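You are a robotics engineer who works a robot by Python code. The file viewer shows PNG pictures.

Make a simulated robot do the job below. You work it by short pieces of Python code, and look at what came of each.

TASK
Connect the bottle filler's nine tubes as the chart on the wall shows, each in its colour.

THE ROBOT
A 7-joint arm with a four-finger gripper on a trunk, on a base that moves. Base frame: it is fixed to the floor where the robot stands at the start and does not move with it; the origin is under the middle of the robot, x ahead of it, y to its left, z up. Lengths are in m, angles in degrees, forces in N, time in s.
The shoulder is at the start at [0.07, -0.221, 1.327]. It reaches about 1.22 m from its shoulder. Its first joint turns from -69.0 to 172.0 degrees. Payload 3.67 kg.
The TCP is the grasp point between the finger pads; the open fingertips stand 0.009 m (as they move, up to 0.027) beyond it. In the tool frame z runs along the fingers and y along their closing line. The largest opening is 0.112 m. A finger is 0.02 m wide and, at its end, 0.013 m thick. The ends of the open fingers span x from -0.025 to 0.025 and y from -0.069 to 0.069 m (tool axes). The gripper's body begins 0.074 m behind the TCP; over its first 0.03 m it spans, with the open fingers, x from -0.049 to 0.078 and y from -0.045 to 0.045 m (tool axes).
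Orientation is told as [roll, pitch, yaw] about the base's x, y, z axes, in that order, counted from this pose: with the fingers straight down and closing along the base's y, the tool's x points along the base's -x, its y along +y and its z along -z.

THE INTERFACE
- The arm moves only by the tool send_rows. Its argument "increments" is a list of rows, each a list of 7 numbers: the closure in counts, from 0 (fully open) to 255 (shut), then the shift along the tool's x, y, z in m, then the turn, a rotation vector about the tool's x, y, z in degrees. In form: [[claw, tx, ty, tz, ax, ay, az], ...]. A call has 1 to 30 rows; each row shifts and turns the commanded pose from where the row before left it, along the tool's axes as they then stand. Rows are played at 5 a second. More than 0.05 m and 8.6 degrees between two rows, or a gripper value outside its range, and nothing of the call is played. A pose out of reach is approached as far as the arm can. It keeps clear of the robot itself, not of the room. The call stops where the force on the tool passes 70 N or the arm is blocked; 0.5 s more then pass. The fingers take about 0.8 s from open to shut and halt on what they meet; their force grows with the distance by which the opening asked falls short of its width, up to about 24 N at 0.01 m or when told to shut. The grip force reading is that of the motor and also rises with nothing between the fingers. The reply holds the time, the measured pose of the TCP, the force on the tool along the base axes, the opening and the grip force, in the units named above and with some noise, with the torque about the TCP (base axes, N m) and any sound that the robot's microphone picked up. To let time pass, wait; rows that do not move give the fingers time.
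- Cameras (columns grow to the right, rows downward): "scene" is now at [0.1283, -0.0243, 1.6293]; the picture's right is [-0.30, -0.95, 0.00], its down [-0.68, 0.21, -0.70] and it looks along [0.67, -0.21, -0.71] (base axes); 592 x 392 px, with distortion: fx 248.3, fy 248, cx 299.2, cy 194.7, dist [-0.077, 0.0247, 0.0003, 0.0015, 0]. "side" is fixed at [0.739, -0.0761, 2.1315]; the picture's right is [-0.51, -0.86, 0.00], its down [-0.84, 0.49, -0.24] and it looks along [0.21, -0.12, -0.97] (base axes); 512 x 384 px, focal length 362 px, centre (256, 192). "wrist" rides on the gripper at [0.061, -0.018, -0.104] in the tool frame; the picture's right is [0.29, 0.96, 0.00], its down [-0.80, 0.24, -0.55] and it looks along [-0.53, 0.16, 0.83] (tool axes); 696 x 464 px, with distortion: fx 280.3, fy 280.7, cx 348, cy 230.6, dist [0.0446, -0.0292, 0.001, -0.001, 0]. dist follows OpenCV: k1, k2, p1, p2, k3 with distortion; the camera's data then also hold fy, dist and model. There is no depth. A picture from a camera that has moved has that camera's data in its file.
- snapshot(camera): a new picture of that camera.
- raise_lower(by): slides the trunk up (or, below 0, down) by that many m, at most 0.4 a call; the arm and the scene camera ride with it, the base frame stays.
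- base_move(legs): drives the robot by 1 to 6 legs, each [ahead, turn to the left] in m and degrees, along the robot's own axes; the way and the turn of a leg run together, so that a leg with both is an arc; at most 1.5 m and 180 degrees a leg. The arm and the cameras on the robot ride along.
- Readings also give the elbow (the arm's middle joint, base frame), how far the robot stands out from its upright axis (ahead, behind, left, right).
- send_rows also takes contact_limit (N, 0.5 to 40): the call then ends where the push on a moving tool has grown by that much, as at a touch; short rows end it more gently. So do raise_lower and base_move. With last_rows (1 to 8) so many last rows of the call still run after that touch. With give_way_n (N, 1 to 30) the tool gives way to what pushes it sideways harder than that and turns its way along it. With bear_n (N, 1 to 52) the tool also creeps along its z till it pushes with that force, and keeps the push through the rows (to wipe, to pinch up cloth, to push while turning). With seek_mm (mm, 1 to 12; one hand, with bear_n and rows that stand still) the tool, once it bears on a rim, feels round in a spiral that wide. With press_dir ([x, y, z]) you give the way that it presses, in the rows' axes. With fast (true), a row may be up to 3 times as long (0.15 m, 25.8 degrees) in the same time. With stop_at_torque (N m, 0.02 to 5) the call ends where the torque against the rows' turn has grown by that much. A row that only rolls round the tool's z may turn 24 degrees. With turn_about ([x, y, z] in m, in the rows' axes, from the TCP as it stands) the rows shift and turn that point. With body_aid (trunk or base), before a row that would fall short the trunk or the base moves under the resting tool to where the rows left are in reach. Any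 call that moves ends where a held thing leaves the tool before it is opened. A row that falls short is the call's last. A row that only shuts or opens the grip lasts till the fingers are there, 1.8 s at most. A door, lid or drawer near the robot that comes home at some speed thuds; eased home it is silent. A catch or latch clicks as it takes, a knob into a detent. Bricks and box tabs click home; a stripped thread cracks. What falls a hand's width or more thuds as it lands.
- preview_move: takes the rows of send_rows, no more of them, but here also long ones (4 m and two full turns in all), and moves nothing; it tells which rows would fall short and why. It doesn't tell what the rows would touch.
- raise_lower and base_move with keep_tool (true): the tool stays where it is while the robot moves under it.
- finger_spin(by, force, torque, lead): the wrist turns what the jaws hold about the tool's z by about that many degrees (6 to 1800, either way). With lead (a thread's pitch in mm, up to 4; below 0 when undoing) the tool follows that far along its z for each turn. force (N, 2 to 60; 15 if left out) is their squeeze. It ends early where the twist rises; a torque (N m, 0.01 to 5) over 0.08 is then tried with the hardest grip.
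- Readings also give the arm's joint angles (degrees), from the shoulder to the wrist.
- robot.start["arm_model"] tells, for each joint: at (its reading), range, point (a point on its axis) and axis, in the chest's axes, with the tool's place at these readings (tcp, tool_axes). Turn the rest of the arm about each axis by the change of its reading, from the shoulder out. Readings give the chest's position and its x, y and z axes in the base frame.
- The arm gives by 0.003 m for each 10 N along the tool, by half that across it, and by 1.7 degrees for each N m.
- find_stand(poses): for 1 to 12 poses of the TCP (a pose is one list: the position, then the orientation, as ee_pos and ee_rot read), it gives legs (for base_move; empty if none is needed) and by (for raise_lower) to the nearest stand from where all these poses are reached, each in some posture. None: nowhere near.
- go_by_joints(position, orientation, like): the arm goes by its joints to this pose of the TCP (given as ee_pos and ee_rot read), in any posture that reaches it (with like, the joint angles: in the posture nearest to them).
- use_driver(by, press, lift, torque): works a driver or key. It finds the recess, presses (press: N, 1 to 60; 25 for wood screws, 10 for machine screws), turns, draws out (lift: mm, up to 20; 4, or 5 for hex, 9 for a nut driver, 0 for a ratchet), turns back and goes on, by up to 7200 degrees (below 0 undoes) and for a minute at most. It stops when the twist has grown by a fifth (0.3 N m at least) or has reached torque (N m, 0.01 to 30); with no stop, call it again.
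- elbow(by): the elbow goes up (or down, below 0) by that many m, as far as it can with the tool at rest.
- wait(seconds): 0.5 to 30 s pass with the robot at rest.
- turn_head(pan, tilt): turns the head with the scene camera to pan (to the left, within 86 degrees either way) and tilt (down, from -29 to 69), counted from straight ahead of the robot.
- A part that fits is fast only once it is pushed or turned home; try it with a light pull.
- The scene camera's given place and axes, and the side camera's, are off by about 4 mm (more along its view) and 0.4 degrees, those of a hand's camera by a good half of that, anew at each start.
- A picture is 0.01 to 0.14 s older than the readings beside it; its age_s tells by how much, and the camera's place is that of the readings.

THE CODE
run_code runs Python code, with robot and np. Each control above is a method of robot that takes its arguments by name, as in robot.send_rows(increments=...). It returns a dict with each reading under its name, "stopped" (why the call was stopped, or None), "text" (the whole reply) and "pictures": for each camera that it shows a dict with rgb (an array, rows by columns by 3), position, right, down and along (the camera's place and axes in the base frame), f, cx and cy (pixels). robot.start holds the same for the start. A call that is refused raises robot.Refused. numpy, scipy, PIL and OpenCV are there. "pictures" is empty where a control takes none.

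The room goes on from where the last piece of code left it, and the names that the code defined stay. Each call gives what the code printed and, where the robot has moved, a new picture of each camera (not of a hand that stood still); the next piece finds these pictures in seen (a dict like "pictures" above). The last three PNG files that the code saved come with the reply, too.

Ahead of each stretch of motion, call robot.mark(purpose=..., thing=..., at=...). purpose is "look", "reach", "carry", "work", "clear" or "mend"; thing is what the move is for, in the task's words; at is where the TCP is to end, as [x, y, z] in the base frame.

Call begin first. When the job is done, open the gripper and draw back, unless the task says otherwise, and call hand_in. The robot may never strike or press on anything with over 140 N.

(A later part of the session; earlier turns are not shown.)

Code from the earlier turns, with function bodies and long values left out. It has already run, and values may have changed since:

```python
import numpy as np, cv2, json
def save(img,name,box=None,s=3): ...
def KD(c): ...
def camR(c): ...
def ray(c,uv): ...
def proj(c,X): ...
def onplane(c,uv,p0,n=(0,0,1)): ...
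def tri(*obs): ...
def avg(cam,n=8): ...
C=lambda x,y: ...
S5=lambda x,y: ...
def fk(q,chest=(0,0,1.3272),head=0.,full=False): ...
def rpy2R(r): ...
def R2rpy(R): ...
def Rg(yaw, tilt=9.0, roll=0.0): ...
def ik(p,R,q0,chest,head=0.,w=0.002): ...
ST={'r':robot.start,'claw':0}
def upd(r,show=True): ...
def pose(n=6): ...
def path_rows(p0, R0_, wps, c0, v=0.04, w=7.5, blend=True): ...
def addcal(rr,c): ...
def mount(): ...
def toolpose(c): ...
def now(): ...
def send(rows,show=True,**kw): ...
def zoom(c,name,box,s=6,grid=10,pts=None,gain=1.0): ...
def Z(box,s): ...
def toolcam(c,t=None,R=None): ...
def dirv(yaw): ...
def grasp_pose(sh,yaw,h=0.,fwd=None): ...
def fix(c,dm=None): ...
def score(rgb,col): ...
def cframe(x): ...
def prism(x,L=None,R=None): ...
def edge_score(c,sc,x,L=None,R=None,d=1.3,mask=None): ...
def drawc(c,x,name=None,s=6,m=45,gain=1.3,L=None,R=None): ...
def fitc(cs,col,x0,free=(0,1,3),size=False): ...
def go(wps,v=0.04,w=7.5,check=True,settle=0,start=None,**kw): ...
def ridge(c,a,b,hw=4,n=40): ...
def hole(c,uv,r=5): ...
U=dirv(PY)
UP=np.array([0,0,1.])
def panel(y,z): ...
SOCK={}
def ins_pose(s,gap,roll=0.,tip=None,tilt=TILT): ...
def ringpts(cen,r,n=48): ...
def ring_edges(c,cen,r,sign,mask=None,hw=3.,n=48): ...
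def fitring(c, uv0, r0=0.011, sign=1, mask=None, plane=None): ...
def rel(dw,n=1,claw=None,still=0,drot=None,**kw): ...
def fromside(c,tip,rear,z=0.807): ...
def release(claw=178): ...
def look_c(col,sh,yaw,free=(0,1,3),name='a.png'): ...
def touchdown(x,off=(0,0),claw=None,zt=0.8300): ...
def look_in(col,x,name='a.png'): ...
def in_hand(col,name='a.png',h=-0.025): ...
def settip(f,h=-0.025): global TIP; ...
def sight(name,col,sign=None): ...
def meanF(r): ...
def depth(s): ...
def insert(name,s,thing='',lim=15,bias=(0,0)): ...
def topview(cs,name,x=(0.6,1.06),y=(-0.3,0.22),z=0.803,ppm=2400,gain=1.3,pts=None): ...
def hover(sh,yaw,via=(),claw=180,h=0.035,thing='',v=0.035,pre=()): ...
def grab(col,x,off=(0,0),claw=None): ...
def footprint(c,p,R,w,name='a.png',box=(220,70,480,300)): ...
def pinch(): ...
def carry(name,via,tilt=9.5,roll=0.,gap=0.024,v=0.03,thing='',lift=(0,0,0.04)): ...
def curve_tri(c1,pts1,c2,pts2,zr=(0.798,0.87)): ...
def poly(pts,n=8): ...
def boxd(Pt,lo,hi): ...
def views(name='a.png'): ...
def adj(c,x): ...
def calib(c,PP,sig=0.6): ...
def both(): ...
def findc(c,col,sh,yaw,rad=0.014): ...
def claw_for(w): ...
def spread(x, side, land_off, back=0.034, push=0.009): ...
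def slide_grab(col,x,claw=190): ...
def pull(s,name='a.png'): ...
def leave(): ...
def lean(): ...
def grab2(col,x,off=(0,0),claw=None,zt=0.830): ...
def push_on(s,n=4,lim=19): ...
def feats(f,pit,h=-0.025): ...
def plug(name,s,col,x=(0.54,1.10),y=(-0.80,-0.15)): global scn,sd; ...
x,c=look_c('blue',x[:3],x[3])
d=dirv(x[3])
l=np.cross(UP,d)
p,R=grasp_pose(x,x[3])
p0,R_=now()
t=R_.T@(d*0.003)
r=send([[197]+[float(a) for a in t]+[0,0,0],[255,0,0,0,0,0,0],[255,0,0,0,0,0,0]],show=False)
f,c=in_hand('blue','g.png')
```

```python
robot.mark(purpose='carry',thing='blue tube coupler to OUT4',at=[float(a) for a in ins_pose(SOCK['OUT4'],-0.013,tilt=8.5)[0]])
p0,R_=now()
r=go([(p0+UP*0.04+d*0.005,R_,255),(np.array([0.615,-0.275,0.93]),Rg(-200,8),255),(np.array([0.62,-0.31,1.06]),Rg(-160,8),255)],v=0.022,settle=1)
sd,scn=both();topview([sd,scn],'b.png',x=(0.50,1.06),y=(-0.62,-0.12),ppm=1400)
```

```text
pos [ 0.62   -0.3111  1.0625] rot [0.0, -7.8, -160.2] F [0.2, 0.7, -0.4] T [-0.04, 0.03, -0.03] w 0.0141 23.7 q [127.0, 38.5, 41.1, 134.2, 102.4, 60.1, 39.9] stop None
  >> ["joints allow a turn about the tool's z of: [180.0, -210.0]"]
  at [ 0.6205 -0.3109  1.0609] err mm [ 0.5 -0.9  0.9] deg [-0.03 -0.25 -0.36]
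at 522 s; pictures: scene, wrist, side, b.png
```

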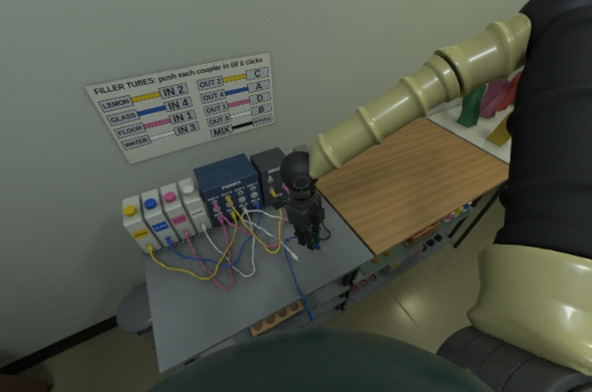

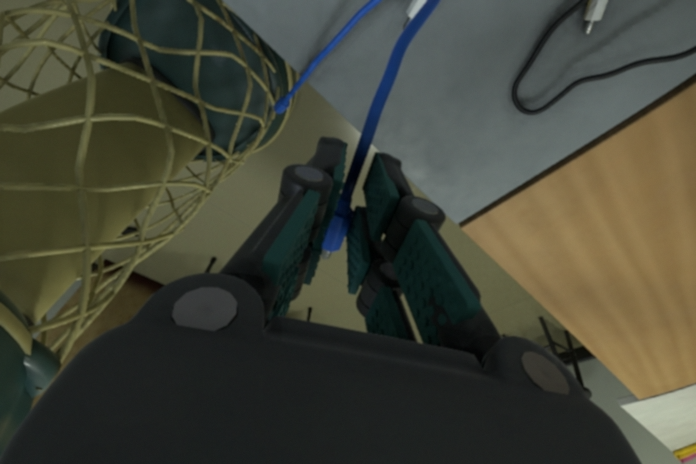

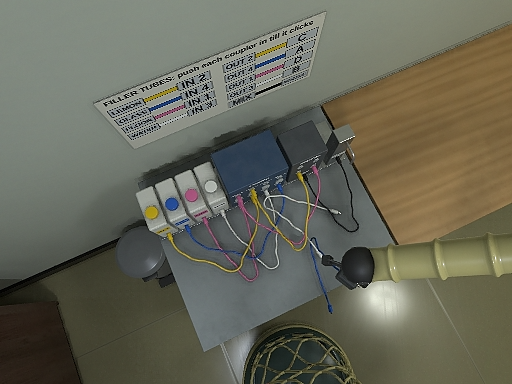

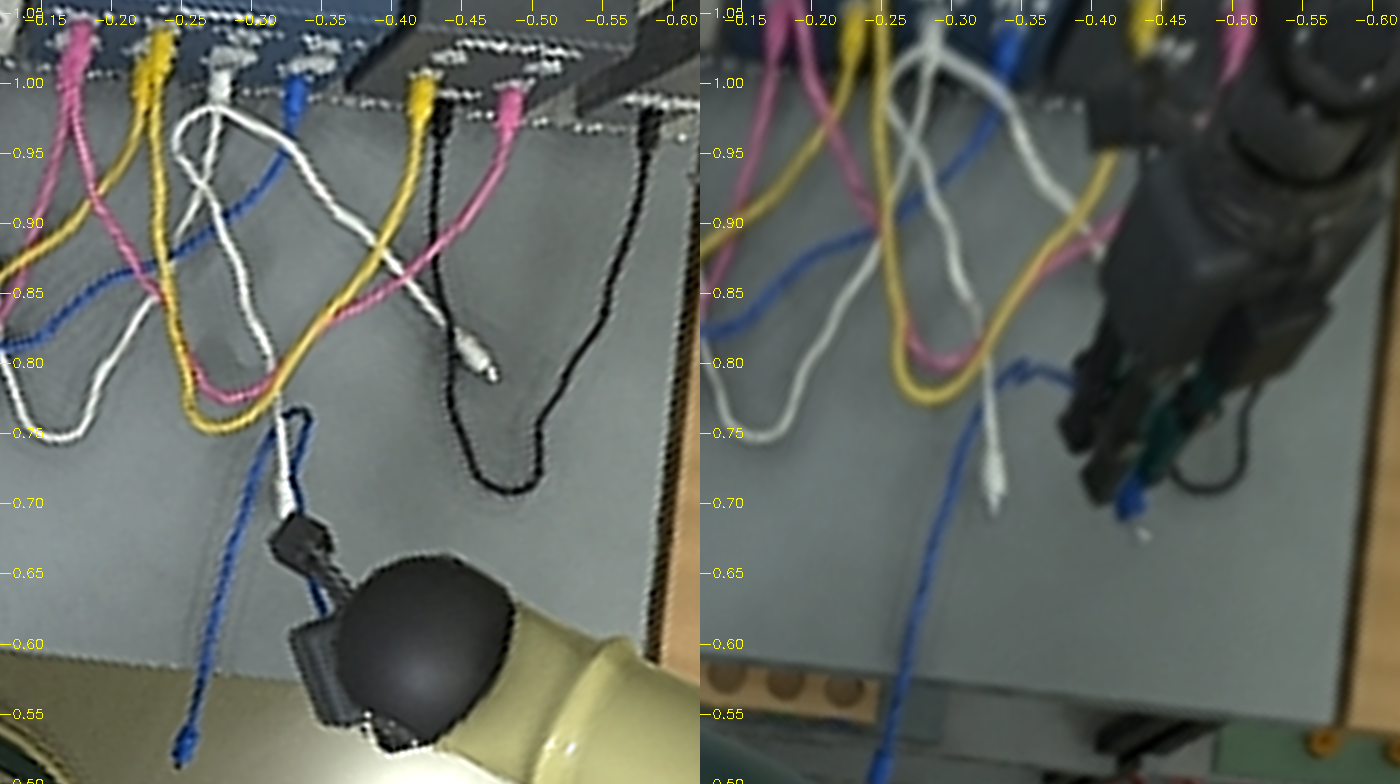

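```python
r=go([(np.array([0.655,-0.35,1.20]),Rg(-105,8),255),(np.array([0.725,-0.43,1.345]),Rg(-30,8),255)],v=0.022,settle=3)
sd,scn=both();topview([sd,scn],'b.png',x=(0.50,1.06),y=(-0.62,-0.12),ppm=1400)
```

```text
pos [ 0.7257 -0.4279  1.3453] rot [0.1, -7.8, -30.0] F [-0.4, -0.3, -0.1] T [-0.03, 0.01, 0.0] w 0.0141 24.4 q [137.5, 53.2, 61.4, 117.1, 111.6, 85.5, -111.4] stop None
  >> ['mean force: [-0.55, 0.05, -0.37]', "joints allow a turn about the tool's z of: [320.0, -60.0]", 'heard: thud']
  at [ 0.7253 -0.4289  1.3457] err mm [0.3 1.1 0.7] deg [0.26 0.03 0.07]
at 527 s; pictures: scene, wrist, side, b.png
```

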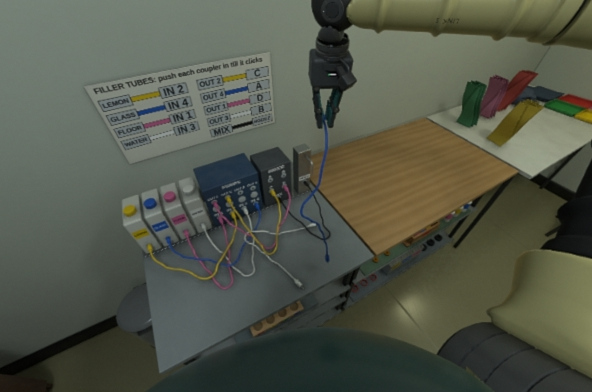

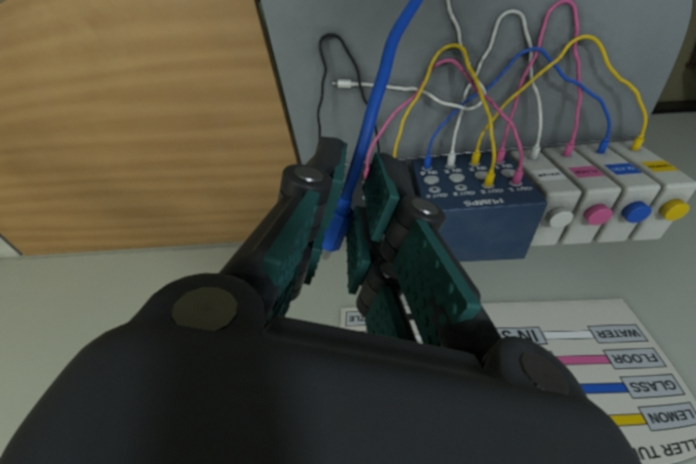

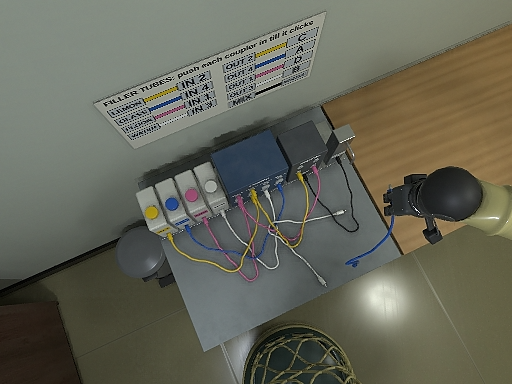

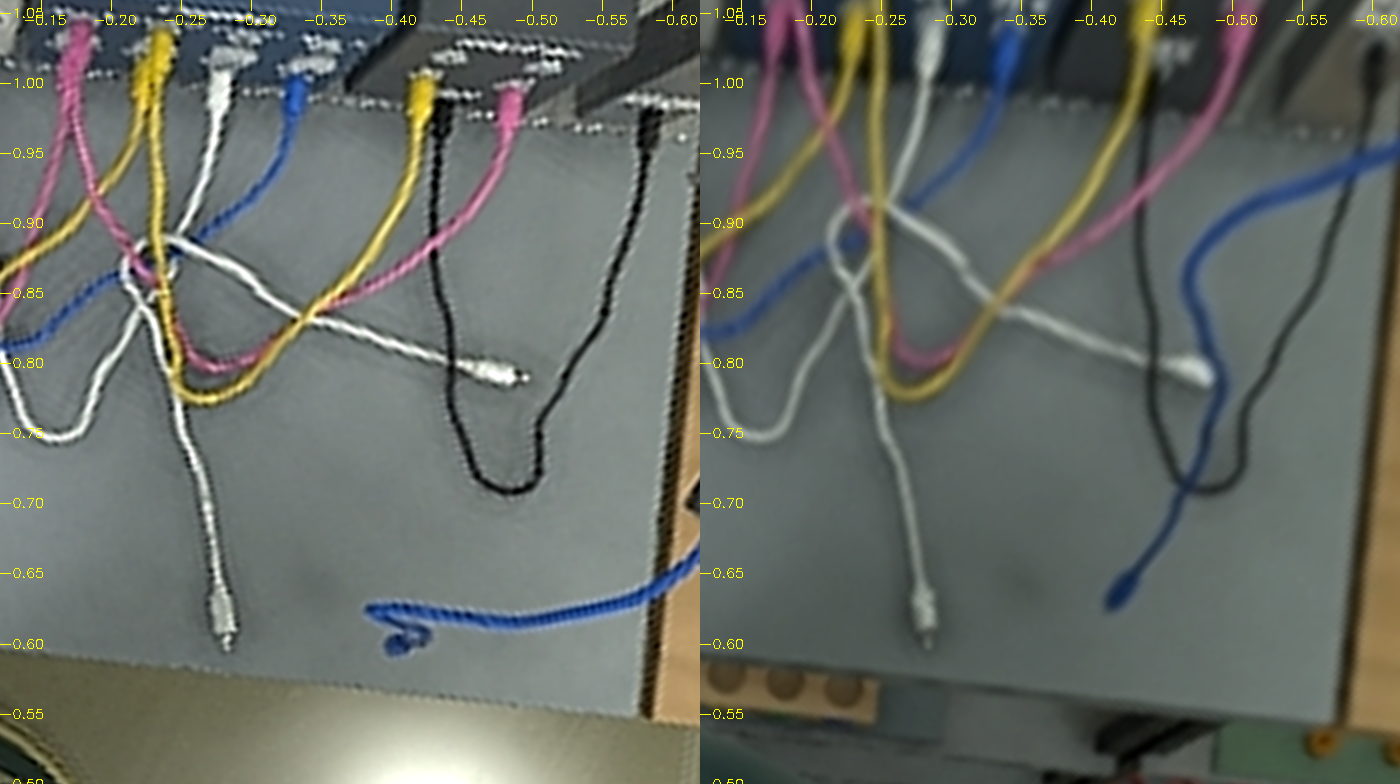

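```python
e=tri((sd,(353.5,265)),(scn,(327,259)));off=e[0]-now()[0];print(e,off)
L=np.array([0.637,-0.515,0])-off;print(L)
X0,Y0=L[0],L[1]
r=carry('OUT4',via=[([X0,Y0,1.335],-28),([X0,Y0+0.005,1.30],-25),([X0+0.004,-0.47,1.24],-22),([X0+0.025,-0.34,1.145],-15),([0.85,-0.295,1.04],None)],thing='blue',lift=(0.01,-0.04,0),v=0.025,tilt=8.5)
s=sight('OUT4','blue')
sd,scn=both();topview([sd,scn],'b.png',x=(0.54,1.06),y=(-0.65,-0.05),ppm=1300)
```

```text
(array([ 0.6131, -0.3939,  0.863 ]), [0.0011, 0.0011]) [-0.1123  0.035  -0.4827]
[ 0.7493 -0.55    0.4827]
pos [ 0.9179 -0.3136  0.9662] rot [-0.1, -8.6, -6.1] F [-0.2, -0.2, -0.4] T [-0.05, 0.0, -0.04] w 0.0141 24.0 q [102.7, 29.0, 56.3, 98.8, 89.7, 56.7, -123.3] stop None
  >> ['mean force: [0.46, -0.27, -0.16]', "joints allow a turn about the tool's z of: [290.0, -40.0]"]
  at [ 0.9197 -0.3146  0.9664] err mm [ 1.2 -0.  -1.2] deg [-0.06 -0.14  0.32]
shoulder fwd mm 38.6
OUT4 seen [ 0.9945 -0.324   0.9459] r 11.29 28 vs stored [-0.5  2.8] tip-socket [-22.7   0.9  -3.9]
at 536 s; pictures: scene, wrist, side, a.png, b.png
```

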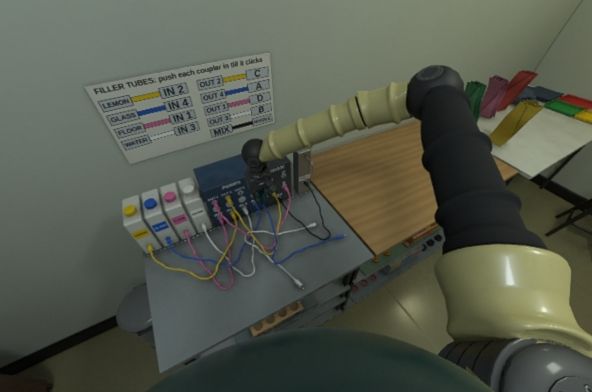

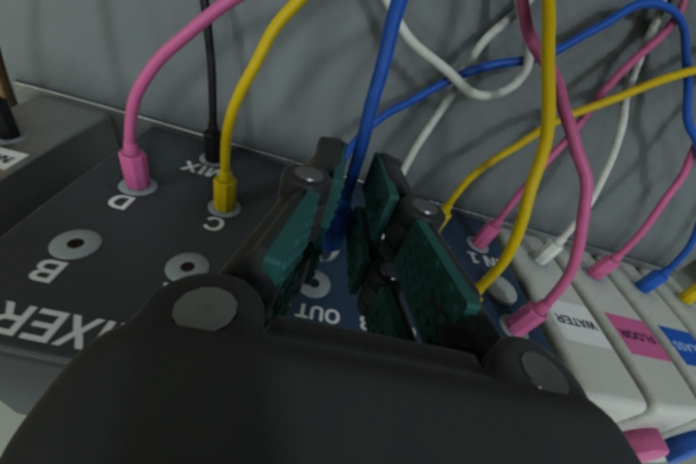

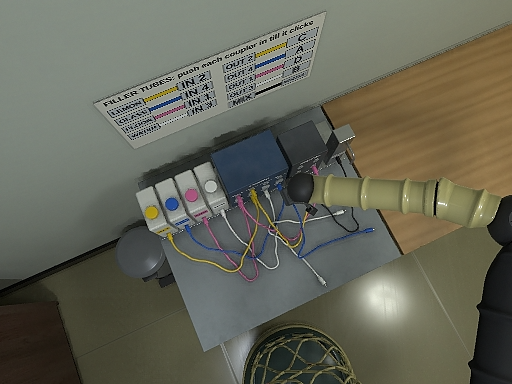

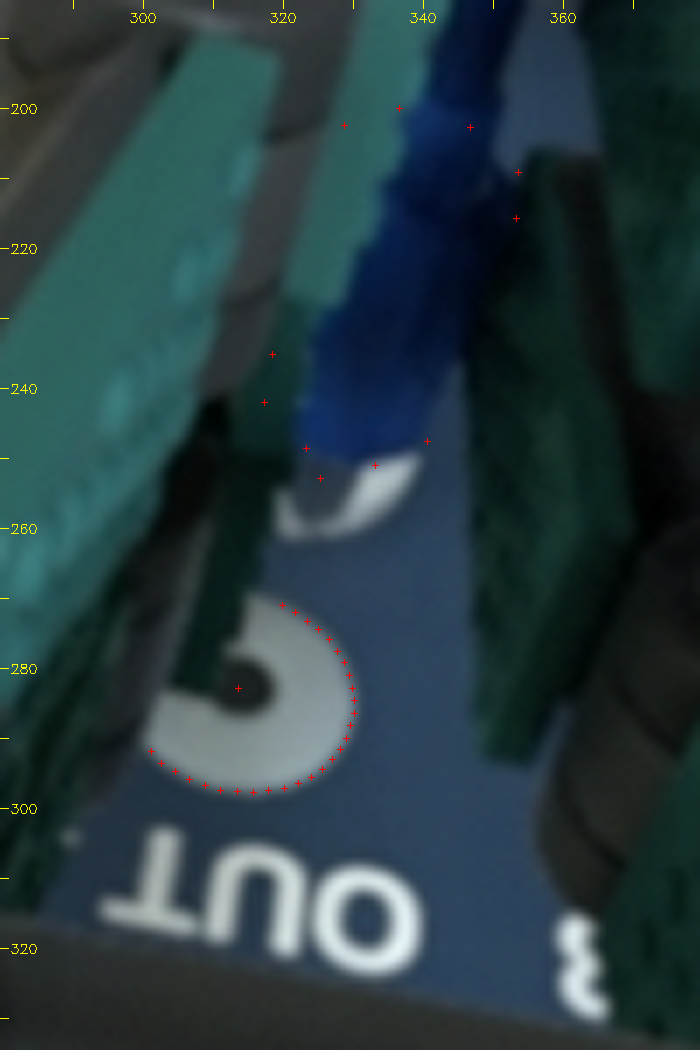

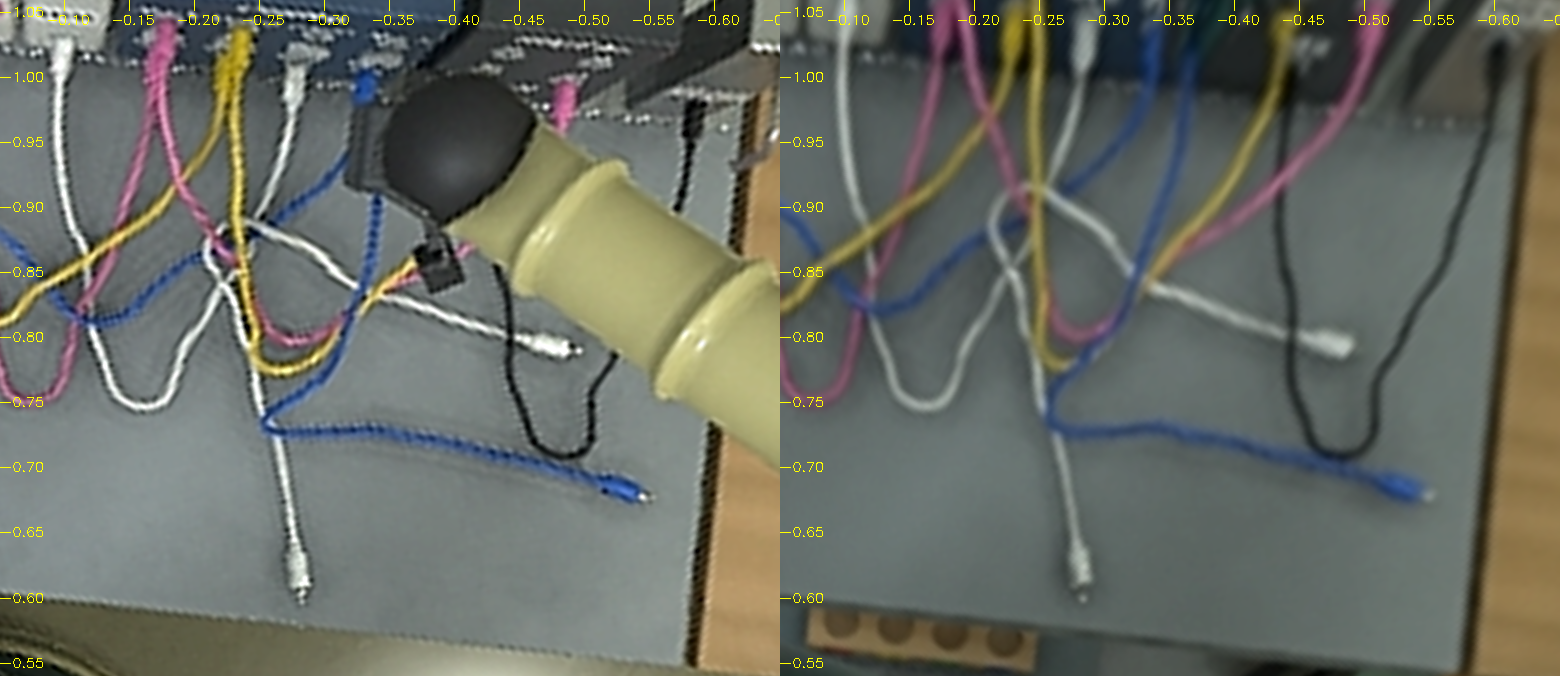

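```python
ss=[s]+[sight('OUT4','blue') for i in range(3)]
print(ST['r']['ee_pos'],now()[0],now()[0])
```

```text
shoulder fwd mm 38.6
OUT4 seen [ 0.9945 -0.324   0.9459] r 11.29 28 vs stored [-0.5  2.8] tip-socket [-22.7   0.9  -3.9]
shoulder fwd mm 38.6
OUT4 seen [ 0.9945 -0.324   0.9458] r 11.29 28 vs stored [-0.5  2.8] tip-socket [-22.7   0.9  -3.9]
shoulder fwd mm 38.6
OUT4 seen [ 0.9945 -0.324   0.9458] r 11.29 28 vs stored [-0.5  2.8] tip-socket [-22.7   0.9  -3.9]
[0.9179, -0.3136, 0.9662] [ 0.9197 -0.3146  0.9664] [ 0.9197 -0.3146  0.9664]
at 536 s; pictures: a.png
```

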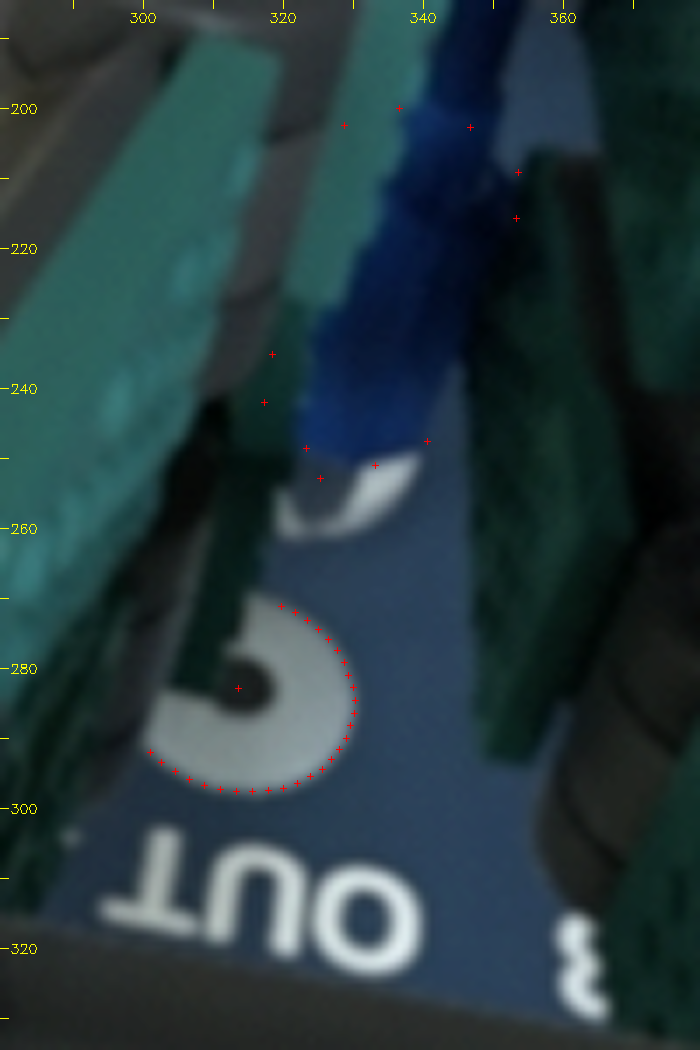

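```python
s=s.copy();s[2]=0.9445
ok=plug('OUT4',s,'blue',x=(0.56,0.96),y=(-0.66,-0.2));print(ok)
topview([sd,scn],'b.png',x=(0.56,0.90),y=(-0.66,-0.3),ppm=2100)
```

```text
pos [ 0.9562 -0.3194  0.9693] rot [-0.1, -7.9, -6.0] F [-10.8, 2.3, -0.7] T [0.08, 0.3, 0.04] w 0.0141 24.1 q [101.4, 26.6, 57.6, 92.2, 93.4, 57.9, -128.5] stop None
  >> ["joints allow a turn about the tool's z of: [300.0, -40.0]"]
depth [13.8 -1.1 -1. ]
NO SNAP
False
at 539 s; pictures: scene, wrist, side, a.png, b.png
```

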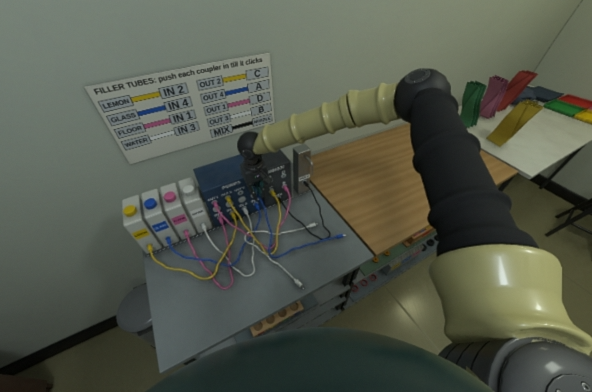

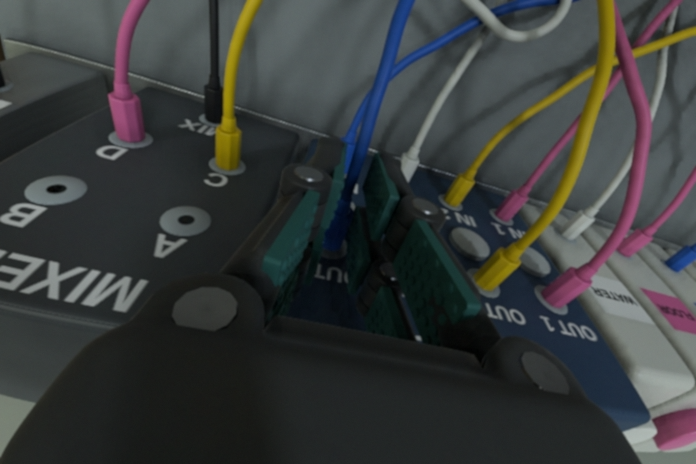

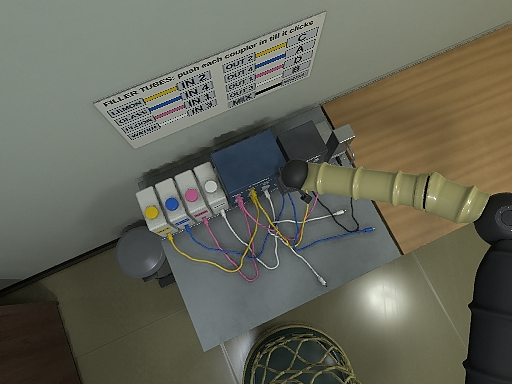

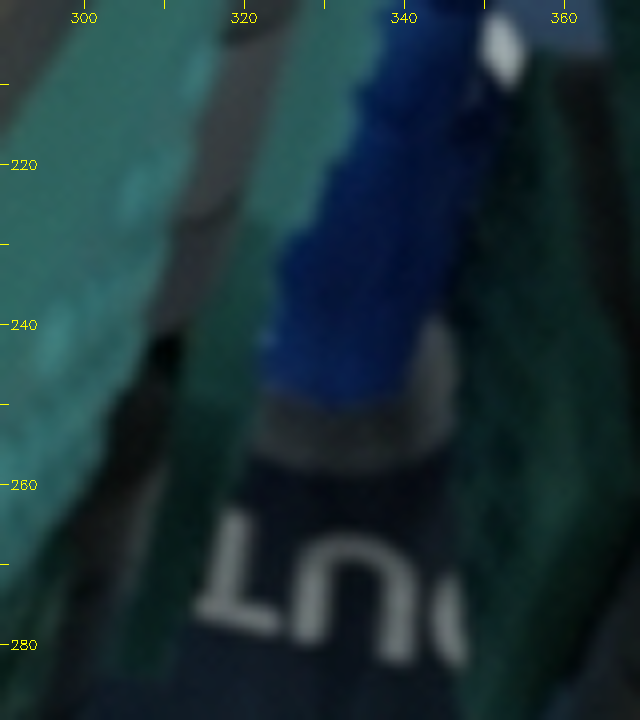

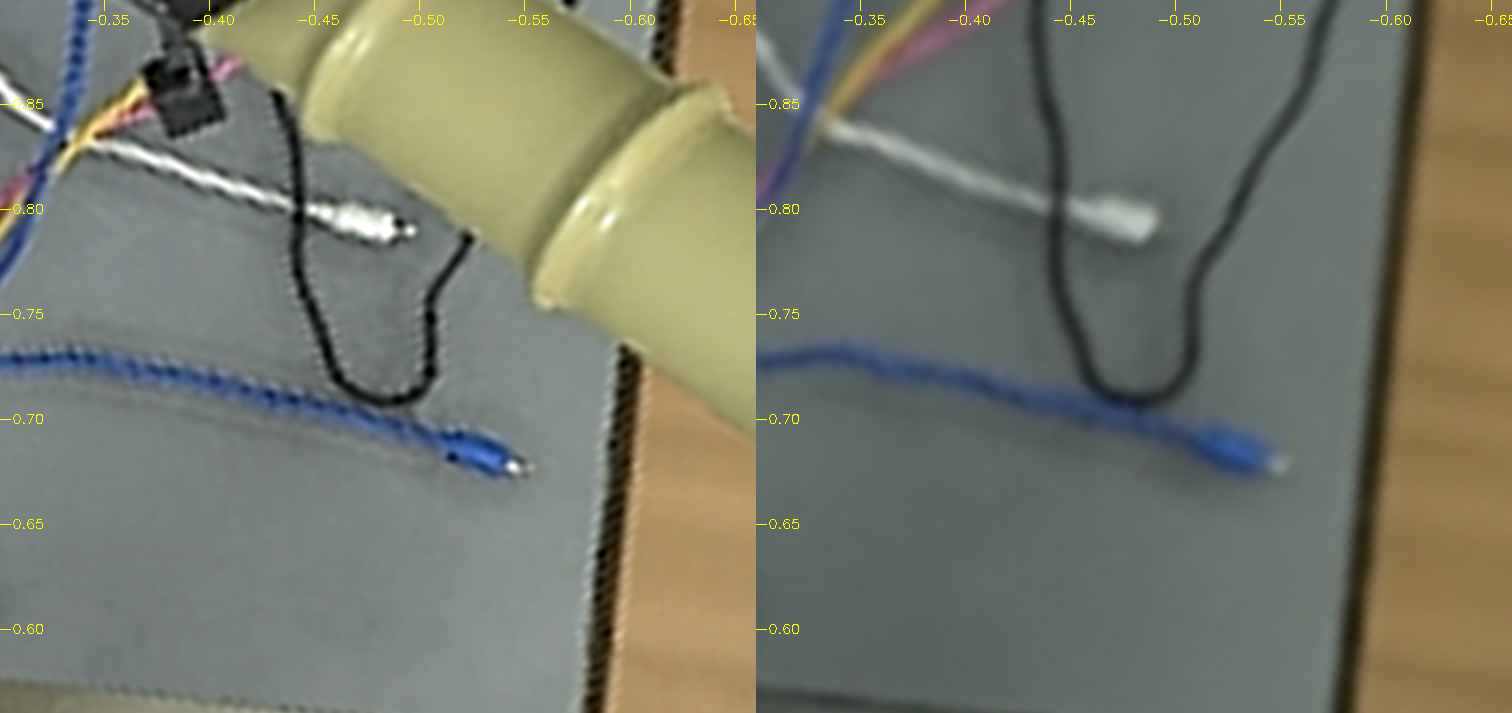

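```python
r=push_on(s,n=2,lim=10)
if 'snap' in r['text']:
    F=pull(s)
else:
    zoom(avg('wrist',3),'a.png',(290,200,370,290),8,gain=1.8)
sd,scn=both();topview([sd,scn],'b.png',x=(0.56,0.90),y=(-0.66,-0.3),ppm=2100)
```

```text
pos [ 0.9571 -0.3207  0.9692] rot [-0.2, -7.8, -6.2] F [-18.1, 2.0, -1.5] T [0.05, 0.4, -0.01] w 0.0141 22.9 q [101.3, 26.4, 57.7, 91.7, 93.7, 58.0, -128.9] stop None
  >> ["joints allow a turn about the tool's z of: [300.0, -40.0]", 'heard: snap']
depth [14.5 -0.5 -1.5]
pull [ 4.7872  0.7351 -2.27  ] depth [15.4  0.3 -0.6] []
at 541 s; pictures: scene, wrist, side, a.png, b.png
```

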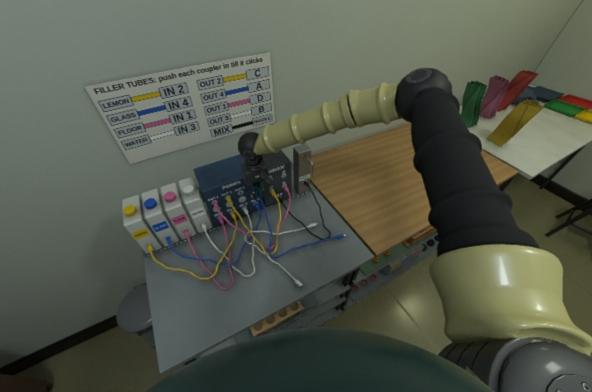

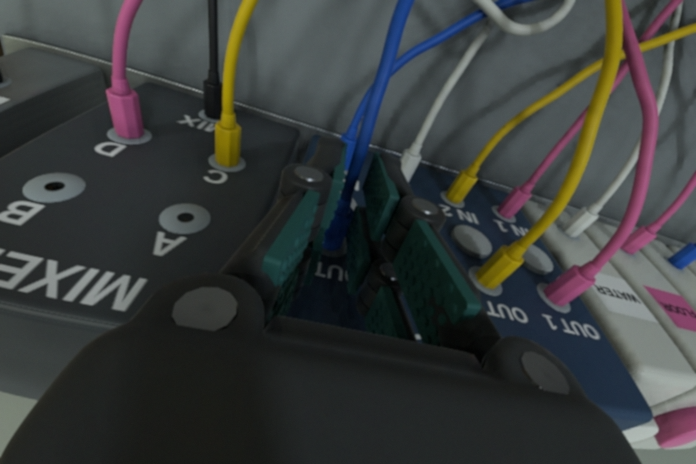

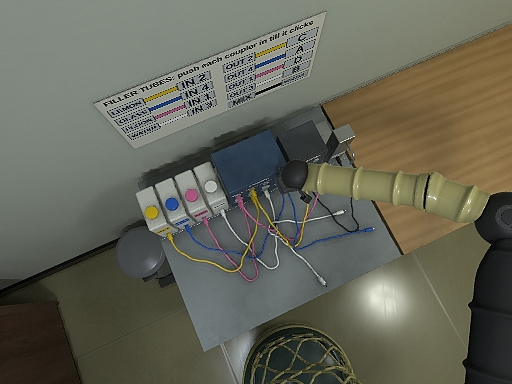

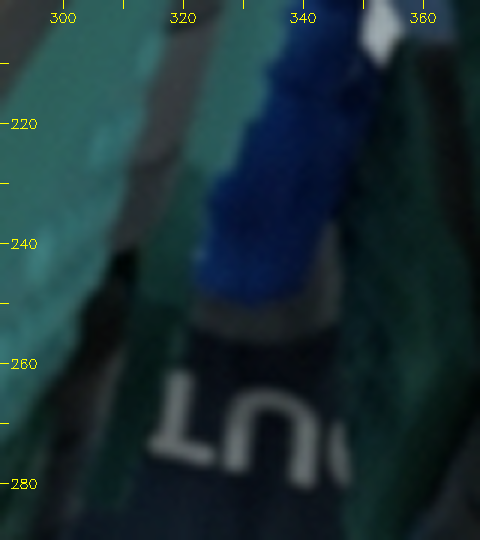

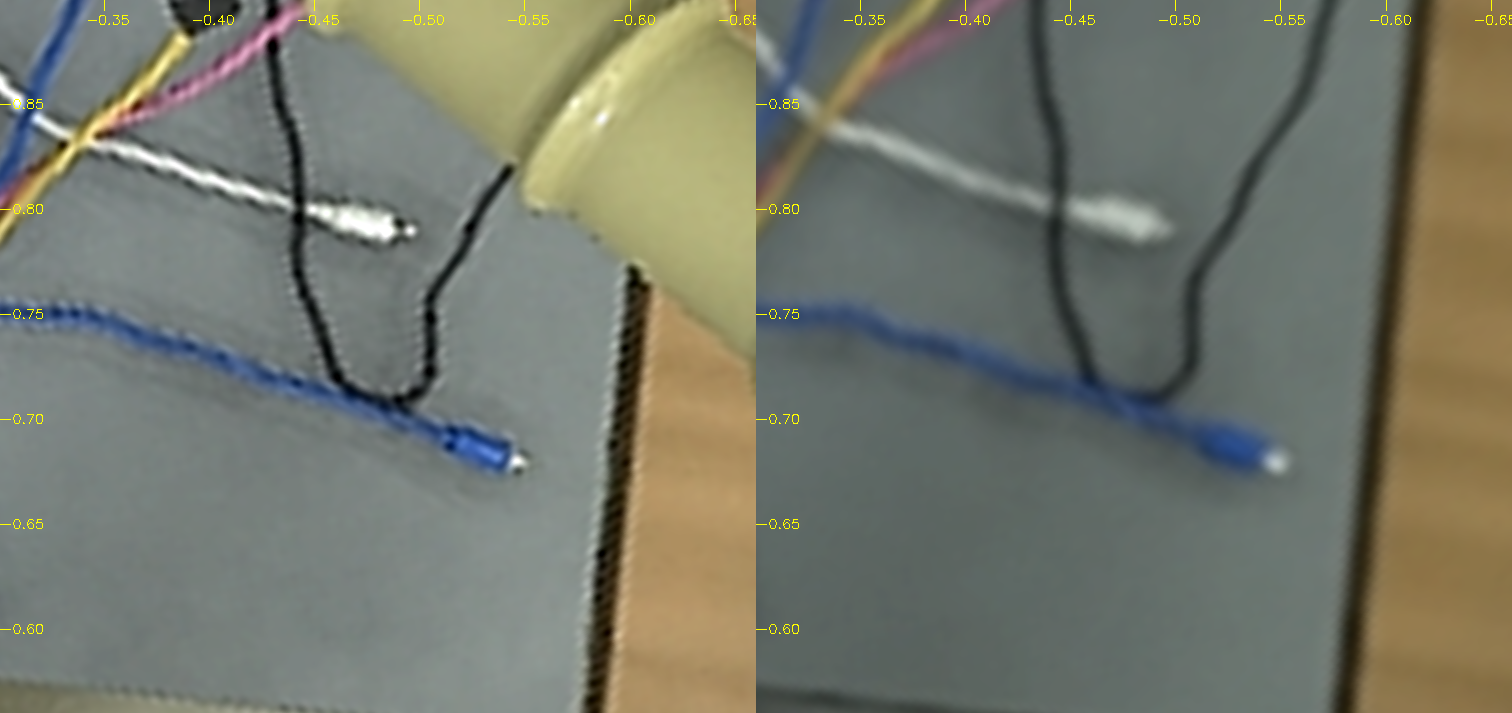

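```python
sh,yaw=findc(sd,'blue',(0.681,-0.541),-109,0.008);print(sh,yaw)
pre=leave()
p=np.r_[sh[:2]-dirv(yaw)[:2]*0.035,0.868];R=Rg(yaw,-2)
robot.mark(purpose='reach',thing='blue tube coupler',at=[float(p[0]),float(p[1]),0.834])
r=go(pre+[(np.array([0.78,-0.42,1.0]),Rg(-55,4),184),(np.array([0.705,-0.495,0.915]),Rg(-102,-1),186),(p,R,186)],v=0.035,settle=2)
x,c=look_c('blue',sh,yaw)
for fr in [(0,1,3,4),(0,1,2,3,4),(0,1,3,4,5)]:
    f3=fitc([c],'blue',x,fr);print(f3[0],f3[3])
```

```text
[ 0.683 -0.537  0.809] -109
pos [ 0.6911 -0.5031  0.8704] rot [0.1, 1.5, -108.9] F [-0.1, -0.1, 1.0] T [0.01, 0.01, -0.02] w 0.0313 0.1 q [103.2, 55.7, 43.8, 113.5, 83.2, 53.5, -32.7] stop None
  >> ['mean force: [-0.12, -0.08, -0.19]', "joints allow a turn about the tool's z of: [200.0, -140.0]"]
  at [ 0.6915 -0.5035  0.8703] err mm [-2.9  0.4  2.3] deg [-0.45  0.06  0.01]
fit [   0.6818   -0.5375    0.8062 -111.1787    0.        0.    ] 0.476 free [   0.6815   -0.5396    0.8024 -111.6584    0.        6.9744] 0.51
[   0.6815   -0.5381    0.8062 -112.3538    6.6775    0.    ] 0.47909025651715403
[   0.6811   -0.5414    0.7992 -112.051     0.956     0.    ] 0.5040585550936731
[   0.6821   -0.5368    0.8062 -110.1038   -8.4955    5.3781] 0.49665083552688316
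at 547 s; pictures: scene, wrist, side, a.png
```

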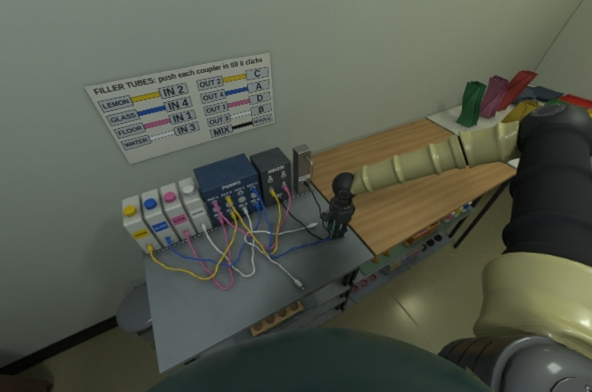

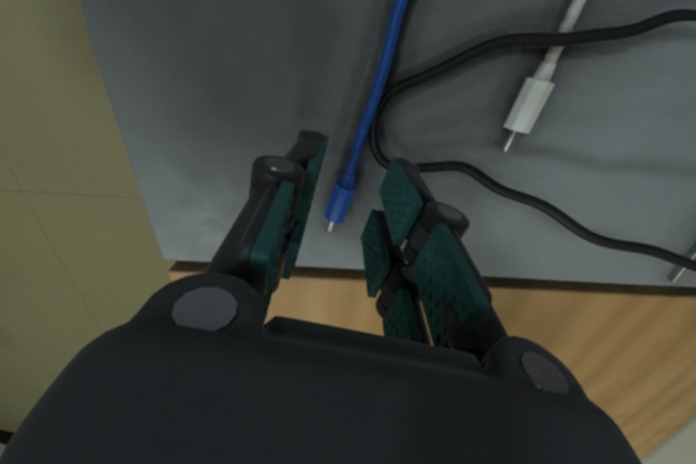

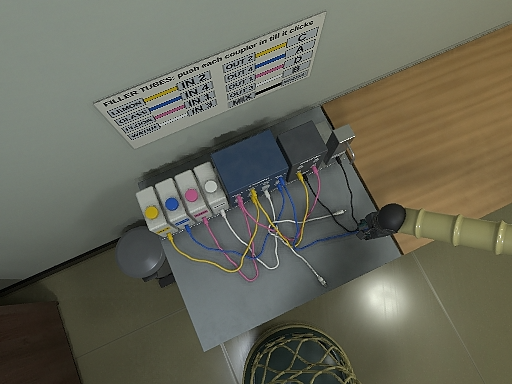

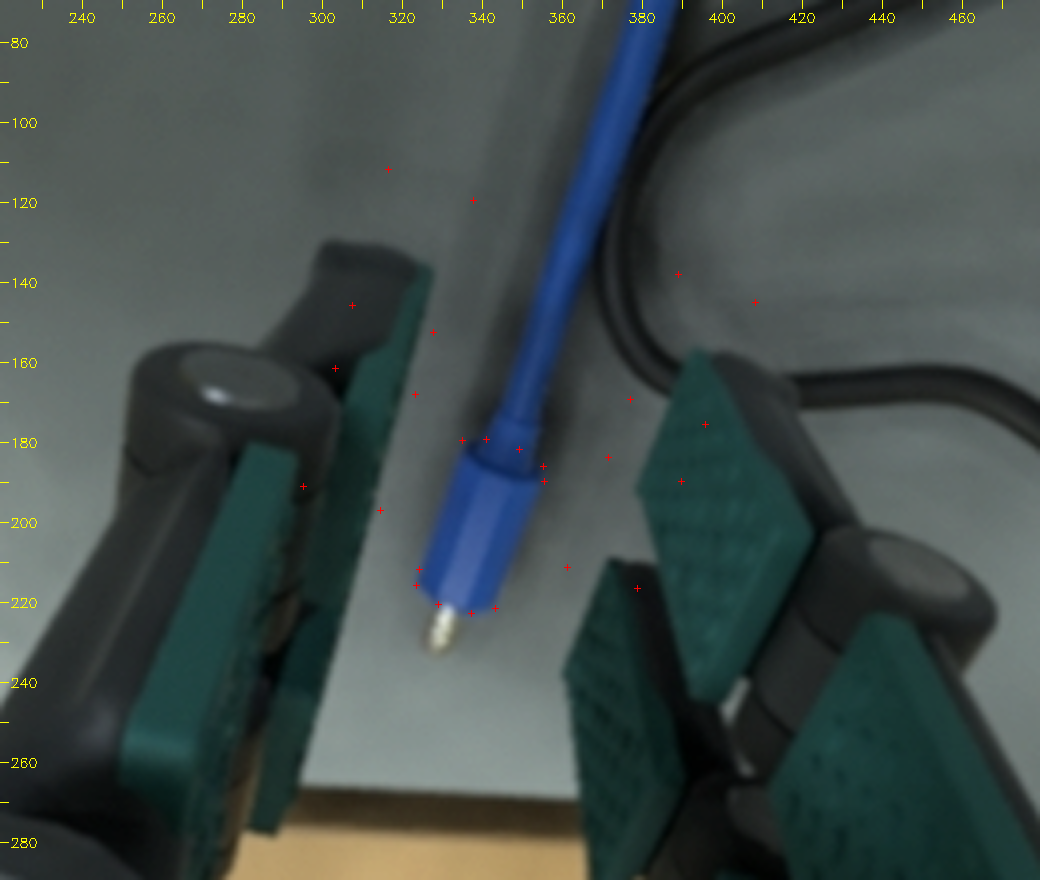

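```python
yaw=-111.2;d=dirv(yaw)
p=np.r_[np.array([0.6817,-0.5382])-d[:2]*0.035,0.8336];R=Rg(yaw,-2)
go([(p+UP*0.008,R,186)],v=0.012,show=False)
r=go([(p-UP*0.003,R,186)],v=0.002,start=(p+UP*0.008,R),contact_limit=5)
p0,R_=now();print('z',p0[2],r['ee_pos'][2]);assert p0[2]<0.8365
t=R_.T@(UP*0.0009)
r=send([[186]+[float(a) for a in t]+[0,0,0],[255,0,0,0,0,0,0],[255,0,0,0,0,0,0]],show=False);print('width',r['width'],r['ee_pos'],now()[0],meanF(r))
f,c=in_hand('blue','g.png',h=-0.0205)
```

```text
at [ 0.6949 -0.5071  0.8412] err mm [ 0.5 -1.5 -0.4] deg [ 0.03 -0.13 -0.12]
pos [ 0.6949 -0.5049  0.8325] rot [0.2, 2.2, -111.3] F [2.0, -0.9, 3.2] T [-0.03, -0.06, 0.04] w 0.0315 0.7 q [99.0, 54.4, 44.1, 110.5, 81.5, 50.2, -30.4] stop None
  >> ["joints allow a turn about the tool's z of: [200.0, -140.0]"]
  at [ 0.6941 -0.5073  0.8305] err mm [-0.2 -1.7 -0.1] deg [ 0.1  -0.26 -0.14]
z 0.8305332245501142 0.8325
width 0.0135 [0.6952, -0.5049, 0.8325] [ 0.6955 -0.5061  0.8316] [1.29 0.27 1.04]
shoulder fwd mm 38.6
at 551 s; pictures: scene, wrist, side, g.png
```

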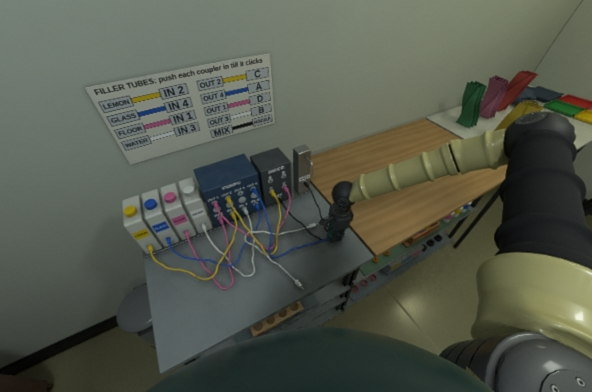

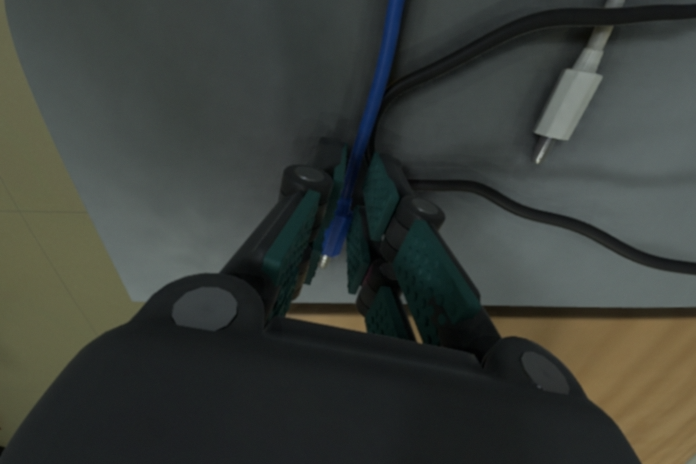

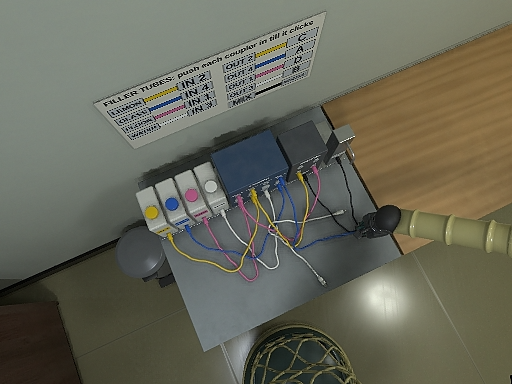

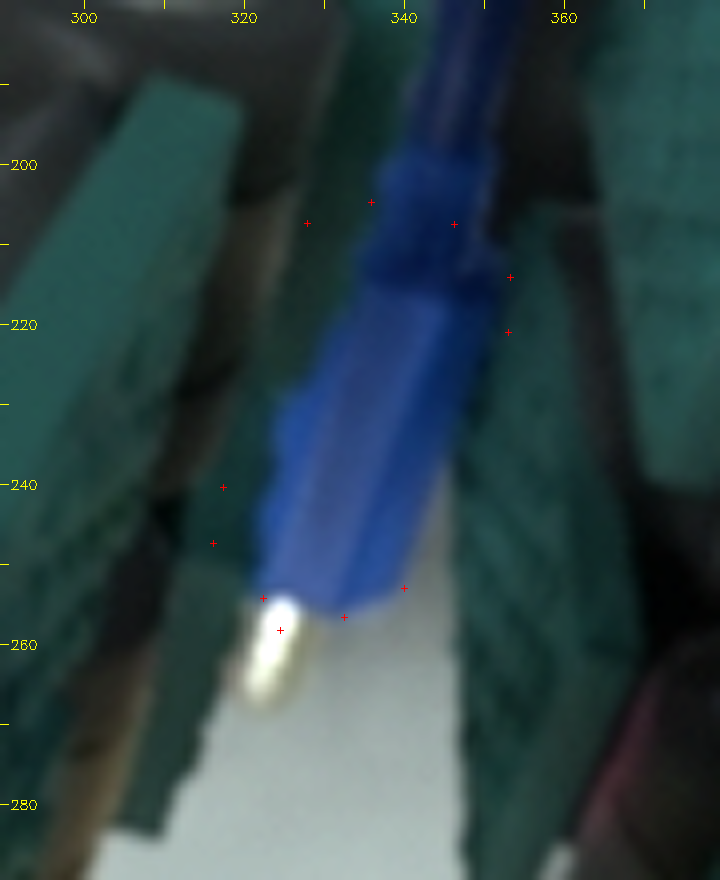

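```python
settip(0.0384,-0.0185)
S=SOCK['A'];p,R=ins_pose(S,0.024,0,tilt=-0.5)
robot.mark(purpose='carry',thing='blue tube coupler to A',at=[float(a) for a in ins_pose(S,-0.013,0,tilt=-0.5)[0]])
p0,R_=now()
r=go([(p0+UP*0.05,R_,255),(np.array([0.735,-0.49,0.98]),Rg(-80,-1),255),(np.array([0.83,-0.41,1.02]),Rg(-20,-0.5),255),(p-U*0.012+UP*0.012,R,255),(p,R,255)],v=0.028,settle=2)
s=sight('A','blue')
sd,scn=both();topview([sd,scn],'b.png',x=(0.54,1.06),y=(-0.65,-0.05),ppm=1300)
```

```text
pos [ 0.9144 -0.3907  0.9783] rot [0.3, 0.5, -6.6] F [-0.4, 0.2, 0.6] T [0.0, -0.03, -0.02] w 0.0135 23.7 q [102.2, 32.9, 57.4, 92.2, 101.1, 64.4, -137.9] stop None
  >> ['mean force: [0.5, -0.15, -0.61]', "joints allow a turn about the tool's z of: [340.0, -30.0]"]
  at [ 0.9133 -0.3909  0.977 ] err mm [-0.9 -0.7  0.1] deg [ 0.44 -0.01 -0.23]
shoulder fwd mm 43.6
A seen [ 0.9857 -0.4005  0.9521] r 11.46 30 vs stored [-1.9  1.1] tip-socket [-24.9   1.   -1.1]
at 555 s; pictures: scene, wrist, side, a.png, b.png
```

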